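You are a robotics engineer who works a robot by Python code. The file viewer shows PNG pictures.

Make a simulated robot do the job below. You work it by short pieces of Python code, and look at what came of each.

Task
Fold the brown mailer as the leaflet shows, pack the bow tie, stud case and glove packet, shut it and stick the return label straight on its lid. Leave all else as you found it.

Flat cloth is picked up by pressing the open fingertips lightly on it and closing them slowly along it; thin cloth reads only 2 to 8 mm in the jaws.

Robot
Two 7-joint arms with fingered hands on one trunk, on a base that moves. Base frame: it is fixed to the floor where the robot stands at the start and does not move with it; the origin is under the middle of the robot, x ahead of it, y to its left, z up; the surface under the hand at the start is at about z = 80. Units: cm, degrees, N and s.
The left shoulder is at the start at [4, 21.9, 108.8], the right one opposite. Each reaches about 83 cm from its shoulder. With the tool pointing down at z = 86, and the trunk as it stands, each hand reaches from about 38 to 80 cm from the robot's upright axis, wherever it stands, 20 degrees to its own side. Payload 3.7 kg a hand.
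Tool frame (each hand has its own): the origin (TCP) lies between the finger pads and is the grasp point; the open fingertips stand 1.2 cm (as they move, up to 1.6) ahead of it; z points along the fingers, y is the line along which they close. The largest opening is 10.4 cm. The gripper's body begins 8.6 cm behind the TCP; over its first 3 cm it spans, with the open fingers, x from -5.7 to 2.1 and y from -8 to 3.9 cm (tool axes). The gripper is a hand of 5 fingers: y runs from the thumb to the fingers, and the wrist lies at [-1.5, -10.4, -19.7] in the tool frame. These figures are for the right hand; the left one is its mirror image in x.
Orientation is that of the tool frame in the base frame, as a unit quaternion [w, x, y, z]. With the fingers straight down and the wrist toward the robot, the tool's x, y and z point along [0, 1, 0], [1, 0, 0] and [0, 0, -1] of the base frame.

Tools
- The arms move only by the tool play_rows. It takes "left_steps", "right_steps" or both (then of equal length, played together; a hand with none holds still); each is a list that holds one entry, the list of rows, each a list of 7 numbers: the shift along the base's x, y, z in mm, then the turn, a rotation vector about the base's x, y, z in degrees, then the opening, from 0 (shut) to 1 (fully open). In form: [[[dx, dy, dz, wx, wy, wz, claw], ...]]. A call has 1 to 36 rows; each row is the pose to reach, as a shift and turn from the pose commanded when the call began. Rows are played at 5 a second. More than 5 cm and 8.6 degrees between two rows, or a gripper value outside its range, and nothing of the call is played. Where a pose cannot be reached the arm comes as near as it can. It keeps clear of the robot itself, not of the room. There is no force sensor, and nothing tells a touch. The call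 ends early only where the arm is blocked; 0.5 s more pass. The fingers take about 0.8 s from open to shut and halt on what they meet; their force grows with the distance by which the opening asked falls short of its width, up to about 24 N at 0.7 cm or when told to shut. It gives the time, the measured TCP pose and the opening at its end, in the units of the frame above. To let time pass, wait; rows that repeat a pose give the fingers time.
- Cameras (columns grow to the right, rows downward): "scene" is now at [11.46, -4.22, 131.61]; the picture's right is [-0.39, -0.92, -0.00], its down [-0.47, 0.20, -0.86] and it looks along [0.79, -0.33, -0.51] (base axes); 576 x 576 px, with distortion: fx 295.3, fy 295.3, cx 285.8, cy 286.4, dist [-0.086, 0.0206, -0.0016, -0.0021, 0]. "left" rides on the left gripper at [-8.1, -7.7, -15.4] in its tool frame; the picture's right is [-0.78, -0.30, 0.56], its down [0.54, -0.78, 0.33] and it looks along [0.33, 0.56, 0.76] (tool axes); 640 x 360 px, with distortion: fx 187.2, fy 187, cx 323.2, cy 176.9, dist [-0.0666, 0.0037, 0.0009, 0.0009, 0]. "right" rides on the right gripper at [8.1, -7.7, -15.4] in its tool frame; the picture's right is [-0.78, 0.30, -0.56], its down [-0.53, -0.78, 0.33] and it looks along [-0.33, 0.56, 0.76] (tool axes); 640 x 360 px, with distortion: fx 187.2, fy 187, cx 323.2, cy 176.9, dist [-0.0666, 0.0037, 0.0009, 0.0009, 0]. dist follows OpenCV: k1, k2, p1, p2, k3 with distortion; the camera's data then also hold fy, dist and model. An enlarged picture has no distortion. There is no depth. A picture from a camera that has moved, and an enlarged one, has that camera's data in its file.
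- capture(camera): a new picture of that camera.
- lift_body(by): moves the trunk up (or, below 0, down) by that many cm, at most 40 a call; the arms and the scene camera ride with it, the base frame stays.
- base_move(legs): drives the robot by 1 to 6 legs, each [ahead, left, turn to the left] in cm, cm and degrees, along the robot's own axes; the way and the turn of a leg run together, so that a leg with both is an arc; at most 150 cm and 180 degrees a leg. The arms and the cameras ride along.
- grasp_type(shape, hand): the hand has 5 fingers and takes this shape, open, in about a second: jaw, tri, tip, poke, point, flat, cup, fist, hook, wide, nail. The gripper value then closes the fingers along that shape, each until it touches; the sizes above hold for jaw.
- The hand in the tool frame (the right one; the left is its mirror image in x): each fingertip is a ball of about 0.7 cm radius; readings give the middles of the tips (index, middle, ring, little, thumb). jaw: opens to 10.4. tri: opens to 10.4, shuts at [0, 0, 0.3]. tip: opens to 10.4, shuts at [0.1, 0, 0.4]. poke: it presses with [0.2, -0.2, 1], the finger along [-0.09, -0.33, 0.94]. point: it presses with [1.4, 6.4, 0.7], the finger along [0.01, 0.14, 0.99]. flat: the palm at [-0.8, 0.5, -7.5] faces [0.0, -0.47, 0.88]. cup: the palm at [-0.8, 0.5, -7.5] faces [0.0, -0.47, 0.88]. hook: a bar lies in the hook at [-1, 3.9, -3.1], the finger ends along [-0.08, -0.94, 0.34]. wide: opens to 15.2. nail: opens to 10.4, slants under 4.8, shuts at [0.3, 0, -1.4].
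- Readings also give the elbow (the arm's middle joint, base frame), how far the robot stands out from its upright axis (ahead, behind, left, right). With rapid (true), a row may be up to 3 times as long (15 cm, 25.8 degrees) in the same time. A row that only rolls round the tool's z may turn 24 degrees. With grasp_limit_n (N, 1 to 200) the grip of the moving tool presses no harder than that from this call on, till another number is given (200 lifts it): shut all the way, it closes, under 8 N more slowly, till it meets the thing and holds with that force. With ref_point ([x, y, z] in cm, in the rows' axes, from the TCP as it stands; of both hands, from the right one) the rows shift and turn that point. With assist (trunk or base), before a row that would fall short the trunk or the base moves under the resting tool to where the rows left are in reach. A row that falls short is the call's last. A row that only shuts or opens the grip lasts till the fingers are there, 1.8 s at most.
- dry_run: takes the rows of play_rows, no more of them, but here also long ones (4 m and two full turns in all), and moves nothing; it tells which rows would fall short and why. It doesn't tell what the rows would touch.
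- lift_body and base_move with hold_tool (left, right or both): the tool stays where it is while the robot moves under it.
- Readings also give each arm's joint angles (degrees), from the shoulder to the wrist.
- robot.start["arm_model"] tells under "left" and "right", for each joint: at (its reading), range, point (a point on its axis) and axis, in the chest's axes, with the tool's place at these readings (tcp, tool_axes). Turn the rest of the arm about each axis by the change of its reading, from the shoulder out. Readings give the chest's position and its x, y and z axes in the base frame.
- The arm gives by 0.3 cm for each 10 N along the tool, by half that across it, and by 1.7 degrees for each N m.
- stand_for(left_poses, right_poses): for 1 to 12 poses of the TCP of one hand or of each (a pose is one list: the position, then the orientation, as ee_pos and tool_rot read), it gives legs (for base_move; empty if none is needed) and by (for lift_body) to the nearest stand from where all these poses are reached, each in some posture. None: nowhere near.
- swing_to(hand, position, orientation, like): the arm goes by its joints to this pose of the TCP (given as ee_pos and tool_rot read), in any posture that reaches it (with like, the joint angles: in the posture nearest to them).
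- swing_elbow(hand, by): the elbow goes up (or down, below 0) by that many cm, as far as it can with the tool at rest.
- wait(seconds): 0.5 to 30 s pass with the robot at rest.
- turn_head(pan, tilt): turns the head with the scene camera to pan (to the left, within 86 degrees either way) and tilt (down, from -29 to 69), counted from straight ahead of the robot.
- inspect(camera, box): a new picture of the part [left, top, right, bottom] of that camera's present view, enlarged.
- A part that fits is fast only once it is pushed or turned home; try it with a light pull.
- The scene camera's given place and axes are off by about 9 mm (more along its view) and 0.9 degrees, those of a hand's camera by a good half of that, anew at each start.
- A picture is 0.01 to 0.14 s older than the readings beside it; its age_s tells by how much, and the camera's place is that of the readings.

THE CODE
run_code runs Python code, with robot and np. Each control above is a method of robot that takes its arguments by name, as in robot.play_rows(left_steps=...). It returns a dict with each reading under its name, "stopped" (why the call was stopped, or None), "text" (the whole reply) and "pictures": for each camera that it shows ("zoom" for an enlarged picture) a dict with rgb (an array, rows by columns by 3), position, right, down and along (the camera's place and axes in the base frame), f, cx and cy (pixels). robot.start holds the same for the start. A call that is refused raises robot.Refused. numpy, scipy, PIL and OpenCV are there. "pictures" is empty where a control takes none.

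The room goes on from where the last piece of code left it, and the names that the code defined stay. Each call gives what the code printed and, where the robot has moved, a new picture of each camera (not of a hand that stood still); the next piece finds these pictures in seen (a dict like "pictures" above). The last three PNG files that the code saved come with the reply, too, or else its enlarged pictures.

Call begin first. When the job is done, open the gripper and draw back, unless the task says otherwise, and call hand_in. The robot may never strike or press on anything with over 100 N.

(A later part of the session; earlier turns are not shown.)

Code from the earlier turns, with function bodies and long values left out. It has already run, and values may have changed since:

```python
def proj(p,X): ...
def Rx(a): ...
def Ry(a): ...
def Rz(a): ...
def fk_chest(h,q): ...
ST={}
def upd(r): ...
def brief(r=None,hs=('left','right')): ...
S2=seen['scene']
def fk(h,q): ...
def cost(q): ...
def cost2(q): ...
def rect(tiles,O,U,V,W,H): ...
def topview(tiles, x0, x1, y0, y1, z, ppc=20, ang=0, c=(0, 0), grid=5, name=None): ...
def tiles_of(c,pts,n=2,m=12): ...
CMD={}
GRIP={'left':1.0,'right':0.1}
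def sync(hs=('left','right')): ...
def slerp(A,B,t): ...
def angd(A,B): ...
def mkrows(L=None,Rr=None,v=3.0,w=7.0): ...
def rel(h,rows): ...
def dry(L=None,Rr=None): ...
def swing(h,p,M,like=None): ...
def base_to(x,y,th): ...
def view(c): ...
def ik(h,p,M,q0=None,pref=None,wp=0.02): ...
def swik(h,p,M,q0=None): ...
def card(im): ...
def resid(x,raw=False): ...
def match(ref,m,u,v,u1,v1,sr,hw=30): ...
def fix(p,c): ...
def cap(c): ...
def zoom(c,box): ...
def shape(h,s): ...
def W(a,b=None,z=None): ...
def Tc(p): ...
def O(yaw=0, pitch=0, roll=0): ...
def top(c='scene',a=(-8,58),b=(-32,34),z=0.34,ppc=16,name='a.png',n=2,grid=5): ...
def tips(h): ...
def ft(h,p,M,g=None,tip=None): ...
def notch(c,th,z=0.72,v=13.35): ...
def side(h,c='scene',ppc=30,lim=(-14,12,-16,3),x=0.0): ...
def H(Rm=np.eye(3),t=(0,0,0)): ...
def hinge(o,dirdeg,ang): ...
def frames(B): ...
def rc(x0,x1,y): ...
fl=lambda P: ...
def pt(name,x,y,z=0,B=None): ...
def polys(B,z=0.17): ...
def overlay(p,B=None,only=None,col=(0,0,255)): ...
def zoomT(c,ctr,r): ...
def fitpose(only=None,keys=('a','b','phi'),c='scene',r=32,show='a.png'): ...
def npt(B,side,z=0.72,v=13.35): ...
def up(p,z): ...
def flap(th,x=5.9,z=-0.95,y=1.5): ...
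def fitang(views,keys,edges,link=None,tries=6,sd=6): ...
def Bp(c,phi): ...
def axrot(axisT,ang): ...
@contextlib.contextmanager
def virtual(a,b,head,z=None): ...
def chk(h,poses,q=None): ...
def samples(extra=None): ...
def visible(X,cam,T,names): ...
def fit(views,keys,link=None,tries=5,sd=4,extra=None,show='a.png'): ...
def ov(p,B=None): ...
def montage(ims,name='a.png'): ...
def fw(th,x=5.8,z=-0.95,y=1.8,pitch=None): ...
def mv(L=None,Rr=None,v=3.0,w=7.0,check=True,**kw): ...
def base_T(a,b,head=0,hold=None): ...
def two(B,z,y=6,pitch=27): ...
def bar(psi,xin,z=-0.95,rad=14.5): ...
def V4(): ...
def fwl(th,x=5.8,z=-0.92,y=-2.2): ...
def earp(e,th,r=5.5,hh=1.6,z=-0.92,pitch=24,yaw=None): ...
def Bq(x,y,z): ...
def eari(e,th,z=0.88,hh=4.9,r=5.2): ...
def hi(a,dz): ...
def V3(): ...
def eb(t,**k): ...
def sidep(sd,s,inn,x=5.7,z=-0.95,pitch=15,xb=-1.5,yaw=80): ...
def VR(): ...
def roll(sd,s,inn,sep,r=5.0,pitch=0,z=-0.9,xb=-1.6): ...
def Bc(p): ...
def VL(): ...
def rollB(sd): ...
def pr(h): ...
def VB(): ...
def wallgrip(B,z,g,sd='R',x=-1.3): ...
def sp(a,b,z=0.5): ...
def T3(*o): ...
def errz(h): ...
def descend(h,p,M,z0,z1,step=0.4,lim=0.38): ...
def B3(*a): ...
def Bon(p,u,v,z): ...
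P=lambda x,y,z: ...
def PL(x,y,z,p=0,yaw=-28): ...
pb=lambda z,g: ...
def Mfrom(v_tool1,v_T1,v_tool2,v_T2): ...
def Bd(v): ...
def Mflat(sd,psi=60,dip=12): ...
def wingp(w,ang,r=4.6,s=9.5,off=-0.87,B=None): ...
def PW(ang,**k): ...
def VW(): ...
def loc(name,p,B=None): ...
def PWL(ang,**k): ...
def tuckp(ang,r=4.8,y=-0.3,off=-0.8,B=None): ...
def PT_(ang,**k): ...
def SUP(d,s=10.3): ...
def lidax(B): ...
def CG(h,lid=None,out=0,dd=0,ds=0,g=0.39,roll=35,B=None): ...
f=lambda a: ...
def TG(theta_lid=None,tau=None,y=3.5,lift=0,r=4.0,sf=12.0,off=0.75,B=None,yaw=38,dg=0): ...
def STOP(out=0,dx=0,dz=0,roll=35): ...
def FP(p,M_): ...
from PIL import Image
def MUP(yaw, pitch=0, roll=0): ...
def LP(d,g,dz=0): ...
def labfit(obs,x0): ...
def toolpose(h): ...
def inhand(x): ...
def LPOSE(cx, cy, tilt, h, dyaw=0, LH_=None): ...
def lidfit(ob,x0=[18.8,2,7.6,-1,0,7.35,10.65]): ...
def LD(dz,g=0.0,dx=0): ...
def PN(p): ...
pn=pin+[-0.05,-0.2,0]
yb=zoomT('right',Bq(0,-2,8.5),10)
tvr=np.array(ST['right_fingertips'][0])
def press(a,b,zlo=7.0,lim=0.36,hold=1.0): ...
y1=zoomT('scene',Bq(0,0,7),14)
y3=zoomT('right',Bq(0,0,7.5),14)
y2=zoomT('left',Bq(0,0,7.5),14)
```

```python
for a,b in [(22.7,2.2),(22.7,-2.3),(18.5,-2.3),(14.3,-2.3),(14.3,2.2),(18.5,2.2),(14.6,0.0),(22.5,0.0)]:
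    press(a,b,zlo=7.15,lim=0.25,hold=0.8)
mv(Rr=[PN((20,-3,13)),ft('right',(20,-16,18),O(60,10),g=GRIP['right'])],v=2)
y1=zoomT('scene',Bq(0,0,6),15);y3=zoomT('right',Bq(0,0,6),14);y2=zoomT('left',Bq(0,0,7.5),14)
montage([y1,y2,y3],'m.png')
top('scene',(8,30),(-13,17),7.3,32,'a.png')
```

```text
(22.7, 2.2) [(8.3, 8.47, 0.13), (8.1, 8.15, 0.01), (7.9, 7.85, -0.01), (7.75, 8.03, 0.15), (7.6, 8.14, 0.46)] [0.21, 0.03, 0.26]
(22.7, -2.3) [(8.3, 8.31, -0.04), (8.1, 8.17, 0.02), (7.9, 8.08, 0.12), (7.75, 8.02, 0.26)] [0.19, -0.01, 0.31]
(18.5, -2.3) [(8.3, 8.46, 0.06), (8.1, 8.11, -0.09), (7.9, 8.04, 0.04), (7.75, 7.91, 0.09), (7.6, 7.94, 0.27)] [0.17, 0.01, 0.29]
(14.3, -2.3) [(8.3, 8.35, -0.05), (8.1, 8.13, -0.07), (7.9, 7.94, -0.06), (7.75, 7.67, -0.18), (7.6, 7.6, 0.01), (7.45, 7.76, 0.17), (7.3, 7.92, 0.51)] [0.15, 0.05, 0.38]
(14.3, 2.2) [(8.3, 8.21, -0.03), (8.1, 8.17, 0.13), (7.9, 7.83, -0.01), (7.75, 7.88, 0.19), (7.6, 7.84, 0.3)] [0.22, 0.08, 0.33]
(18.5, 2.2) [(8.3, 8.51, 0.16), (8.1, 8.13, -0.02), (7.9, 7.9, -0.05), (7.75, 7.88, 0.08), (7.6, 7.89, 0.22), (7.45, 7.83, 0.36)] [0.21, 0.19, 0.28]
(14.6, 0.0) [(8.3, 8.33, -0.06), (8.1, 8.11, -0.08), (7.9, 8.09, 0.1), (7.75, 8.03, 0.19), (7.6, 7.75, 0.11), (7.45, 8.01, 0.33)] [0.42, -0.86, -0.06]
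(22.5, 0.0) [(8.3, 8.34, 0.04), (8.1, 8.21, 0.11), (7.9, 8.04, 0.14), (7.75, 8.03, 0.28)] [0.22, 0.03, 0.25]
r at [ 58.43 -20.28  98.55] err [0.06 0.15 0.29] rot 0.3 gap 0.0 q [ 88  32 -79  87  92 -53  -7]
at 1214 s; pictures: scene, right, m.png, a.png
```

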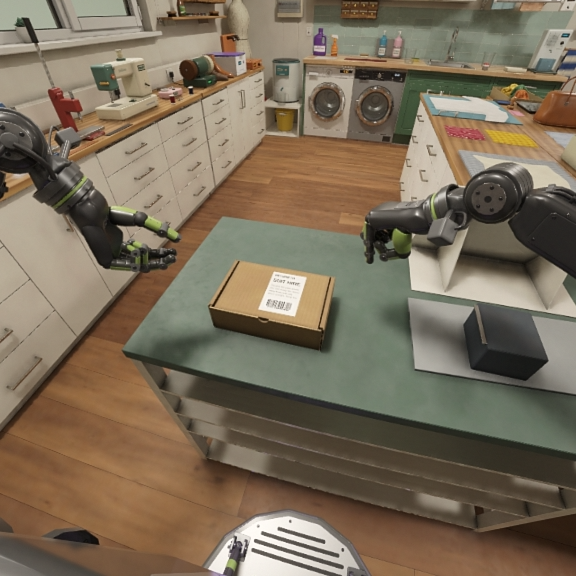

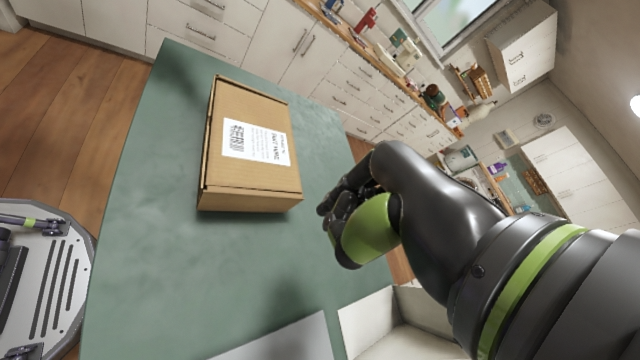

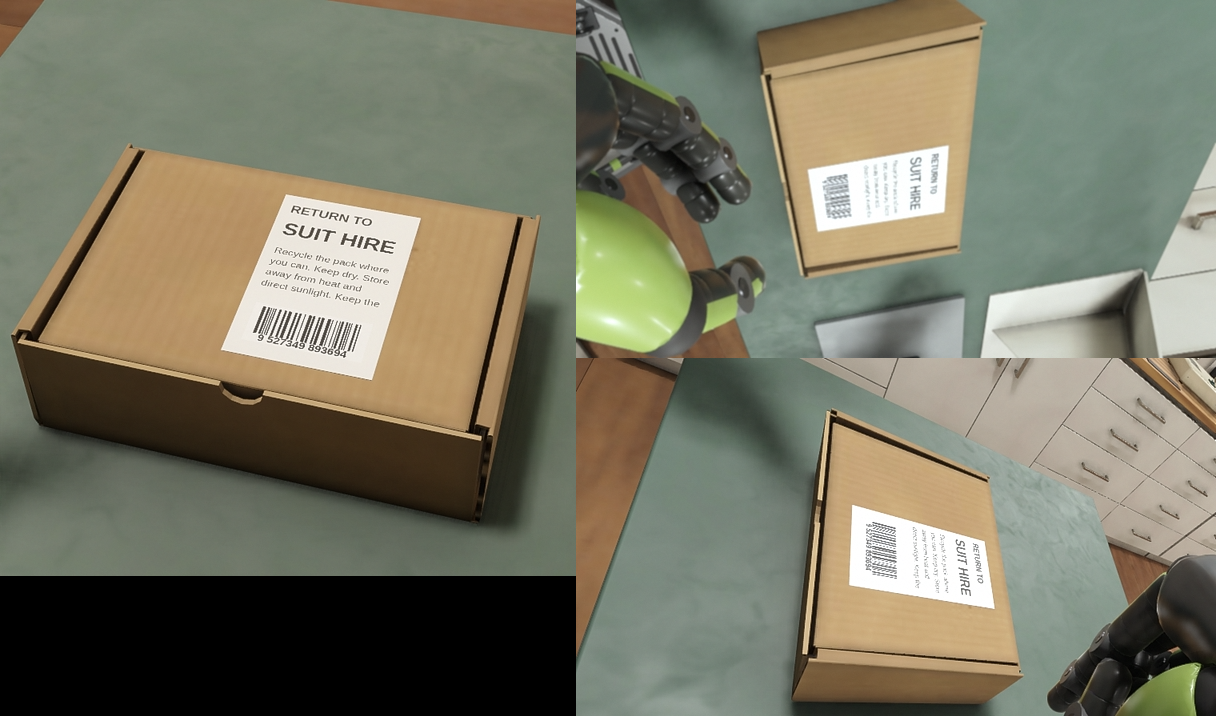

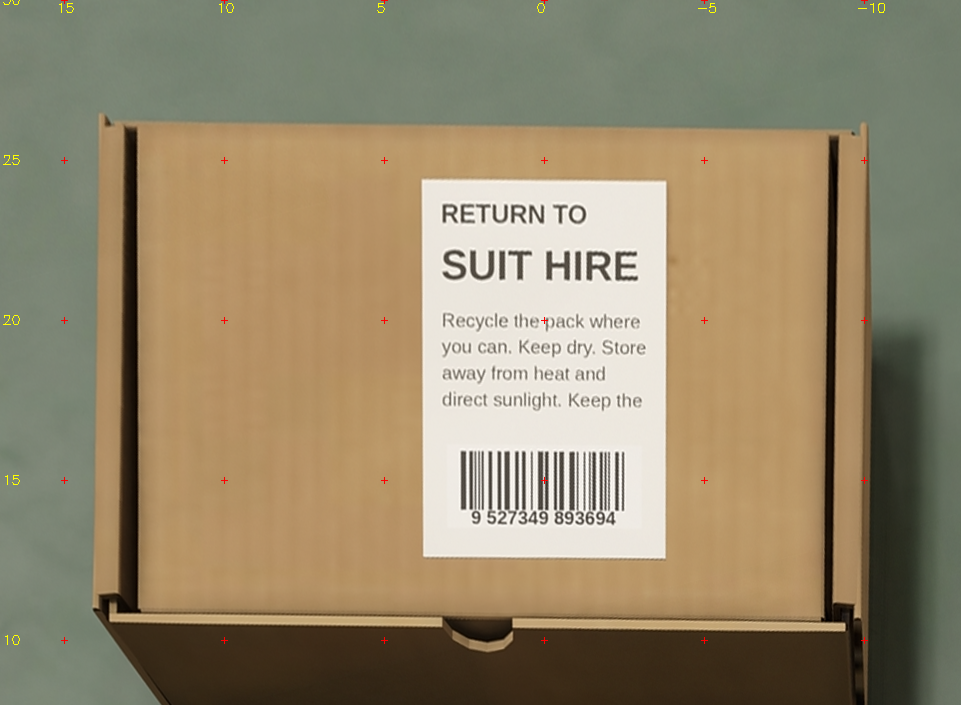

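```python
tvr=np.array(ST['right_fingertips'][0])
mv(Rr=[PN((20,-3,13)),PN((18.5,-0.4,9.6))],v=2)
mv(Rr=[PN((18.5,-0.4,7.7)),None],v=0.3)
print(tips('right')[0].round(2))
mv(Rr=[PN((18.5,0.5,7.7)),None],v=0.2)
print(tips('right')[0].round(2))
mv(Rr=[PN((18.5,0.5,9.6))],v=0.5)
mv(Rr=[PN((20,-3,13)),ft('right',(20,-16,18),O(60,10),g=GRIP['right'])],v=2)
top('scene',(8,30),(-13,17),7.3,32,'a.png')
```

```text
r at [59.08 -4.58 89.92] err [0.03 0.18 0.03] rot 0.2 gap 0.0 q [ 83   8 -86  72  84 -45  -2]
r at [59.16 -4.58 88.18] err [0.11 0.18 0.19] rot 0.2 gap 0.0 q [ 81   8 -87  71  83 -44  -3]
[18.62 -0.38  7.82]
r at [59.31 -3.75 88.16] err [0.14 0.12 0.17] rot 0.2 gap 0.0 q [ 81   7 -87  70  83 -44  -3]
[18.74  0.49  7.88]
r at [59.32 -3.77 89.98] err [0.15 0.1  0.09] rot 0.2 gap 0.0 q [ 82   7 -86  70  83 -46  -2]
r at [ 58.4  -20.2   98.15] err [ 0.03  0.23 -0.11] rot 0.1 gap 0.0 q [ 88  32 -79  87  93 -53  -7]
at 1224 s; pictures: scene, a.png
```

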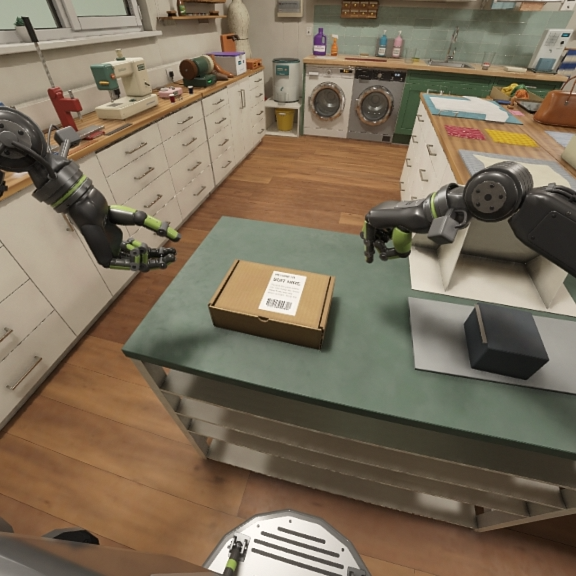

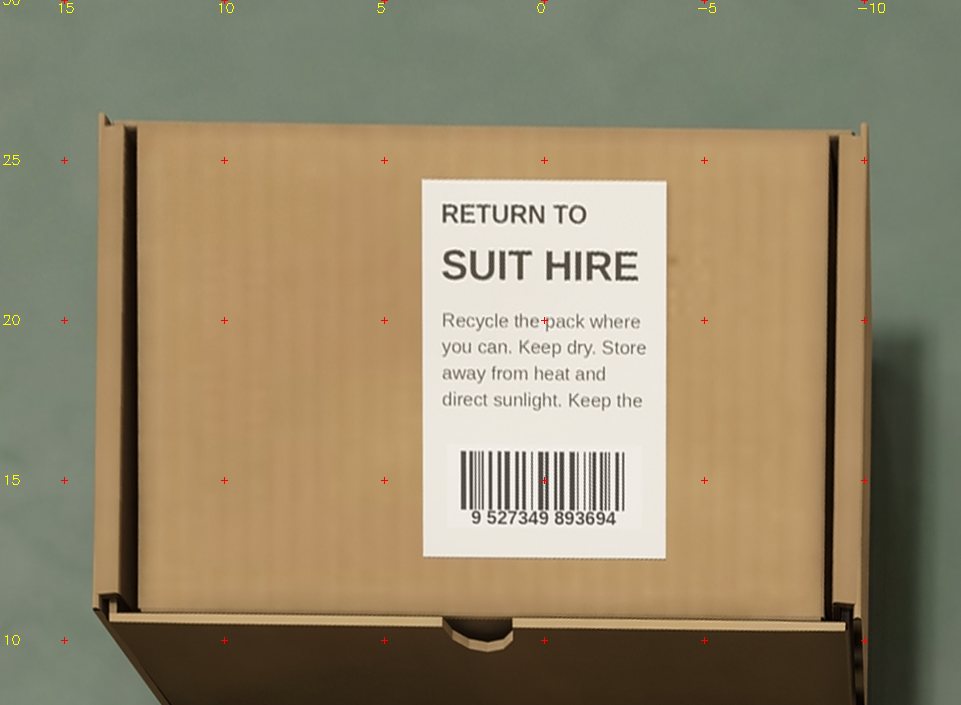

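```python
mv(Rr=[(W(10,-34,25),O(35,15),GRIP['right'])],L=[(W(3,14,28),MUP(-65,25),1.0)],v=2.5)
shape('right','jaw')
base_T(-46,-14,0)
r=robot.turn_head(pan=-5,tilt=38); upd(r)
r=robot.wait(seconds=20); upd(r)
print({h:Tc(CMD[h][0]).round(1) for h in CMD},GRIP,ST['left_finger_gap'],ST['right_finger_gap'])
now=cap('scene')
import cv2
ims=[]
for p in (S2,now):
    im_=np.ascontiguousarray(p['rgb']).copy()
    for q in [(10.5,-28.4,0.55),(31.5,-28.4,0.55),(10.5,-71,0.55),(31.5,-71,0.55),(13.78,-39.1,8.1),(23.67,-39.49,8.2),(33.6,-29,0.3),(33.6,-71,0.3)]:
        u,v=np.array(proj(p,W(*q))).ravel()[:2];cv2.circle(im_,(int(round(u)),int(round(v))),2,(255,0,0),-1)
    ims.append(cv2.resize(im_,None,fx=1.5,fy=1.5))
Image.fromarray(np.hstack(ims)).save('a.png')
montage([zoomT('scene',Bq(0,0,5),15),zoomT('left',Bq(0,0,5),15),zoomT('right',Bq(0,0,5),15)],'m.png')
```

```text
l at [ 45.45  11.71 107.89] err [ 0.   -0.08 -0.11] rot 0.2 gap 9.9 q [ 97  84 -70 116 -63  89 -27]
r at [ 45.92 -36.53 105.09] err [-0.03  0.18  0.09] rot 0.4 gap 0.0 q [ 92  71 -72 123  84 -56  22]
right jaw 9.51 [[0.54, 5.42, 0.39], [-1.05, 5.18, 0.39], [-2.62, 5.11, 0.24], [-4.32, 4.9, -1.44], [-0.01, -5.73, 0.17]]
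base None [-46.05 -13.84] 0.3
{'left': array([-7. , 14.2, 28. ]), 'right': array([ -0. , -33.6,  25.1])} {'left': 1.0, 'right': 1.0} 9.9 9.79
at 1251 s; pictures: scene, right, left, a.png, m.png
```

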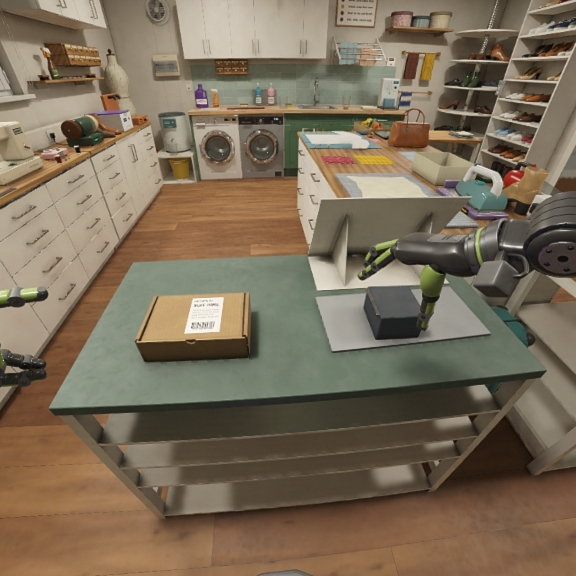

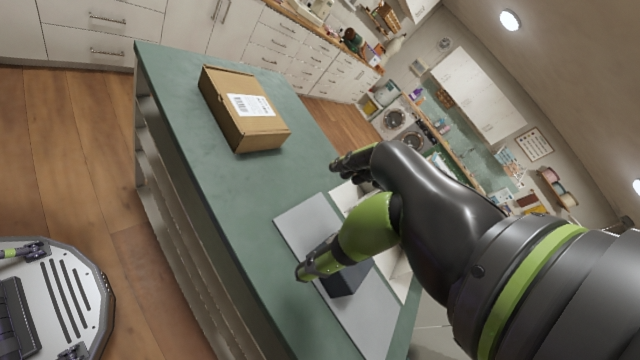

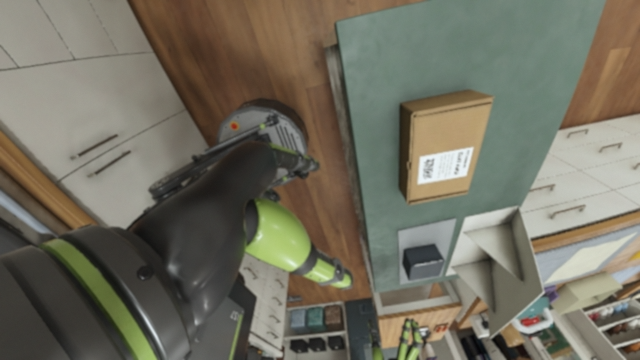

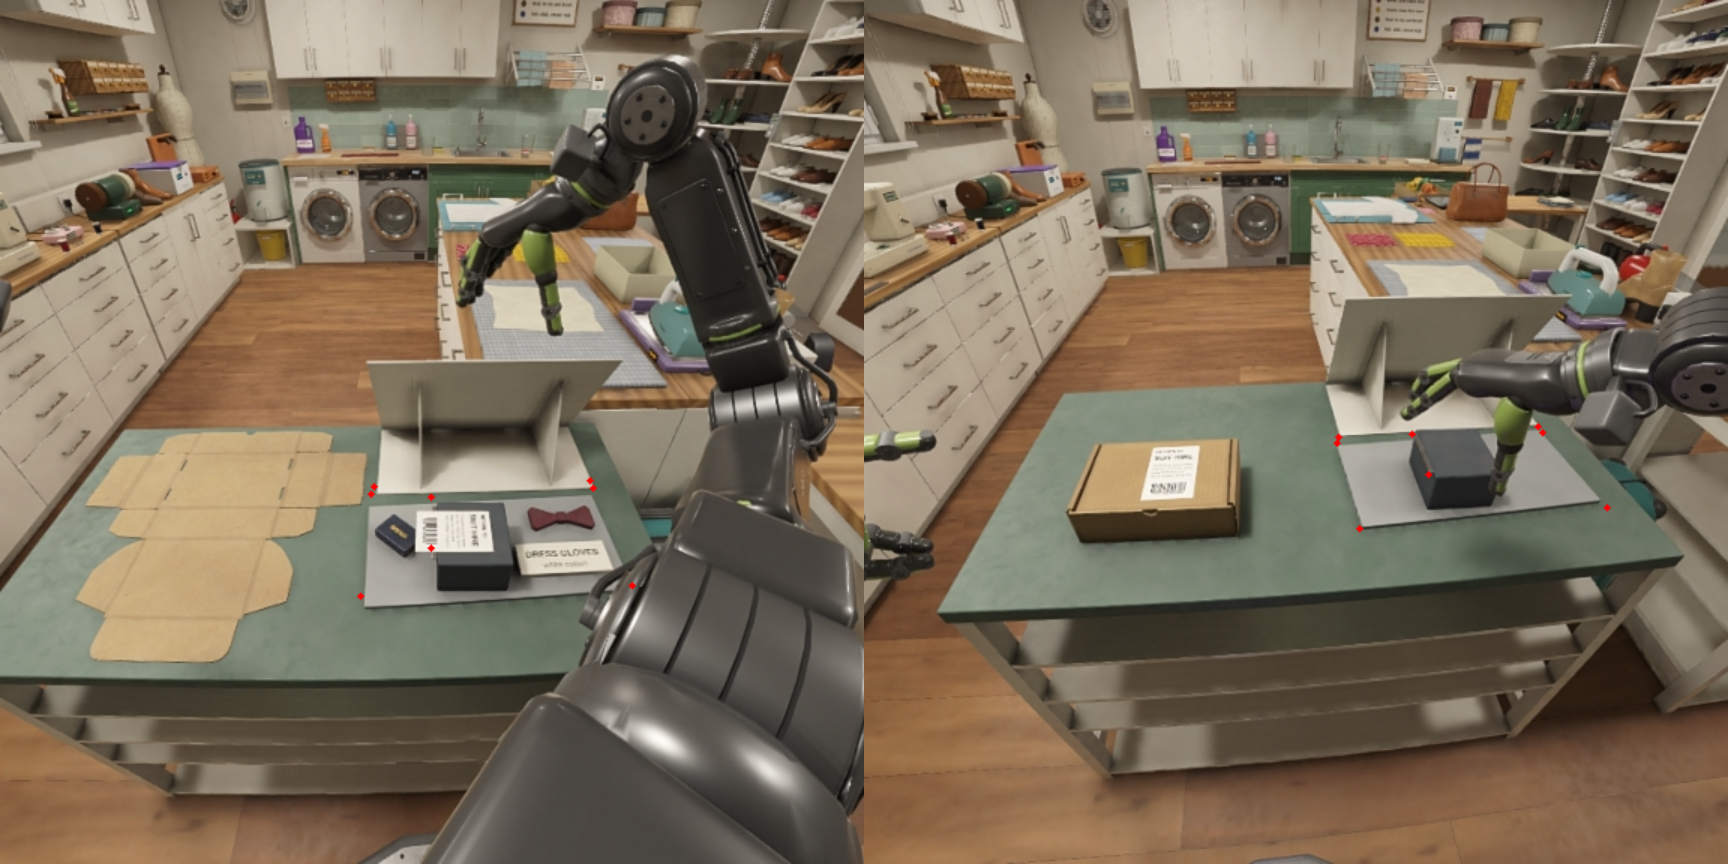

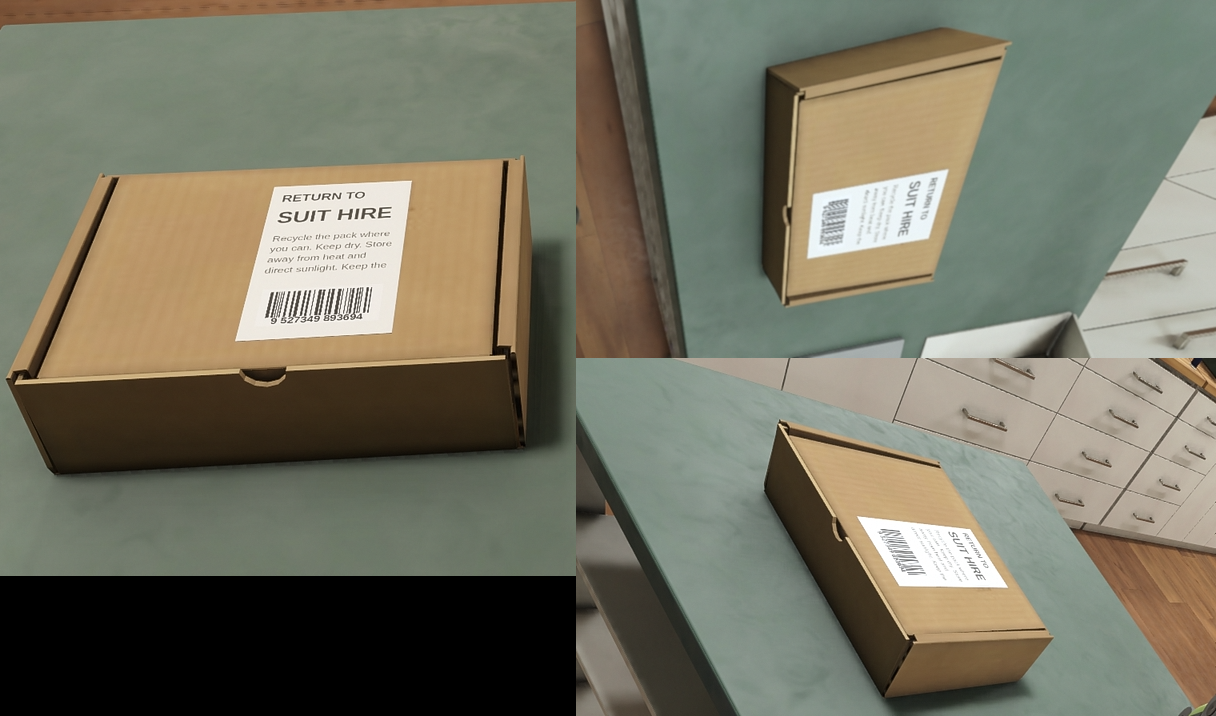

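Request:
hand_in()

```text
Handed in.
```

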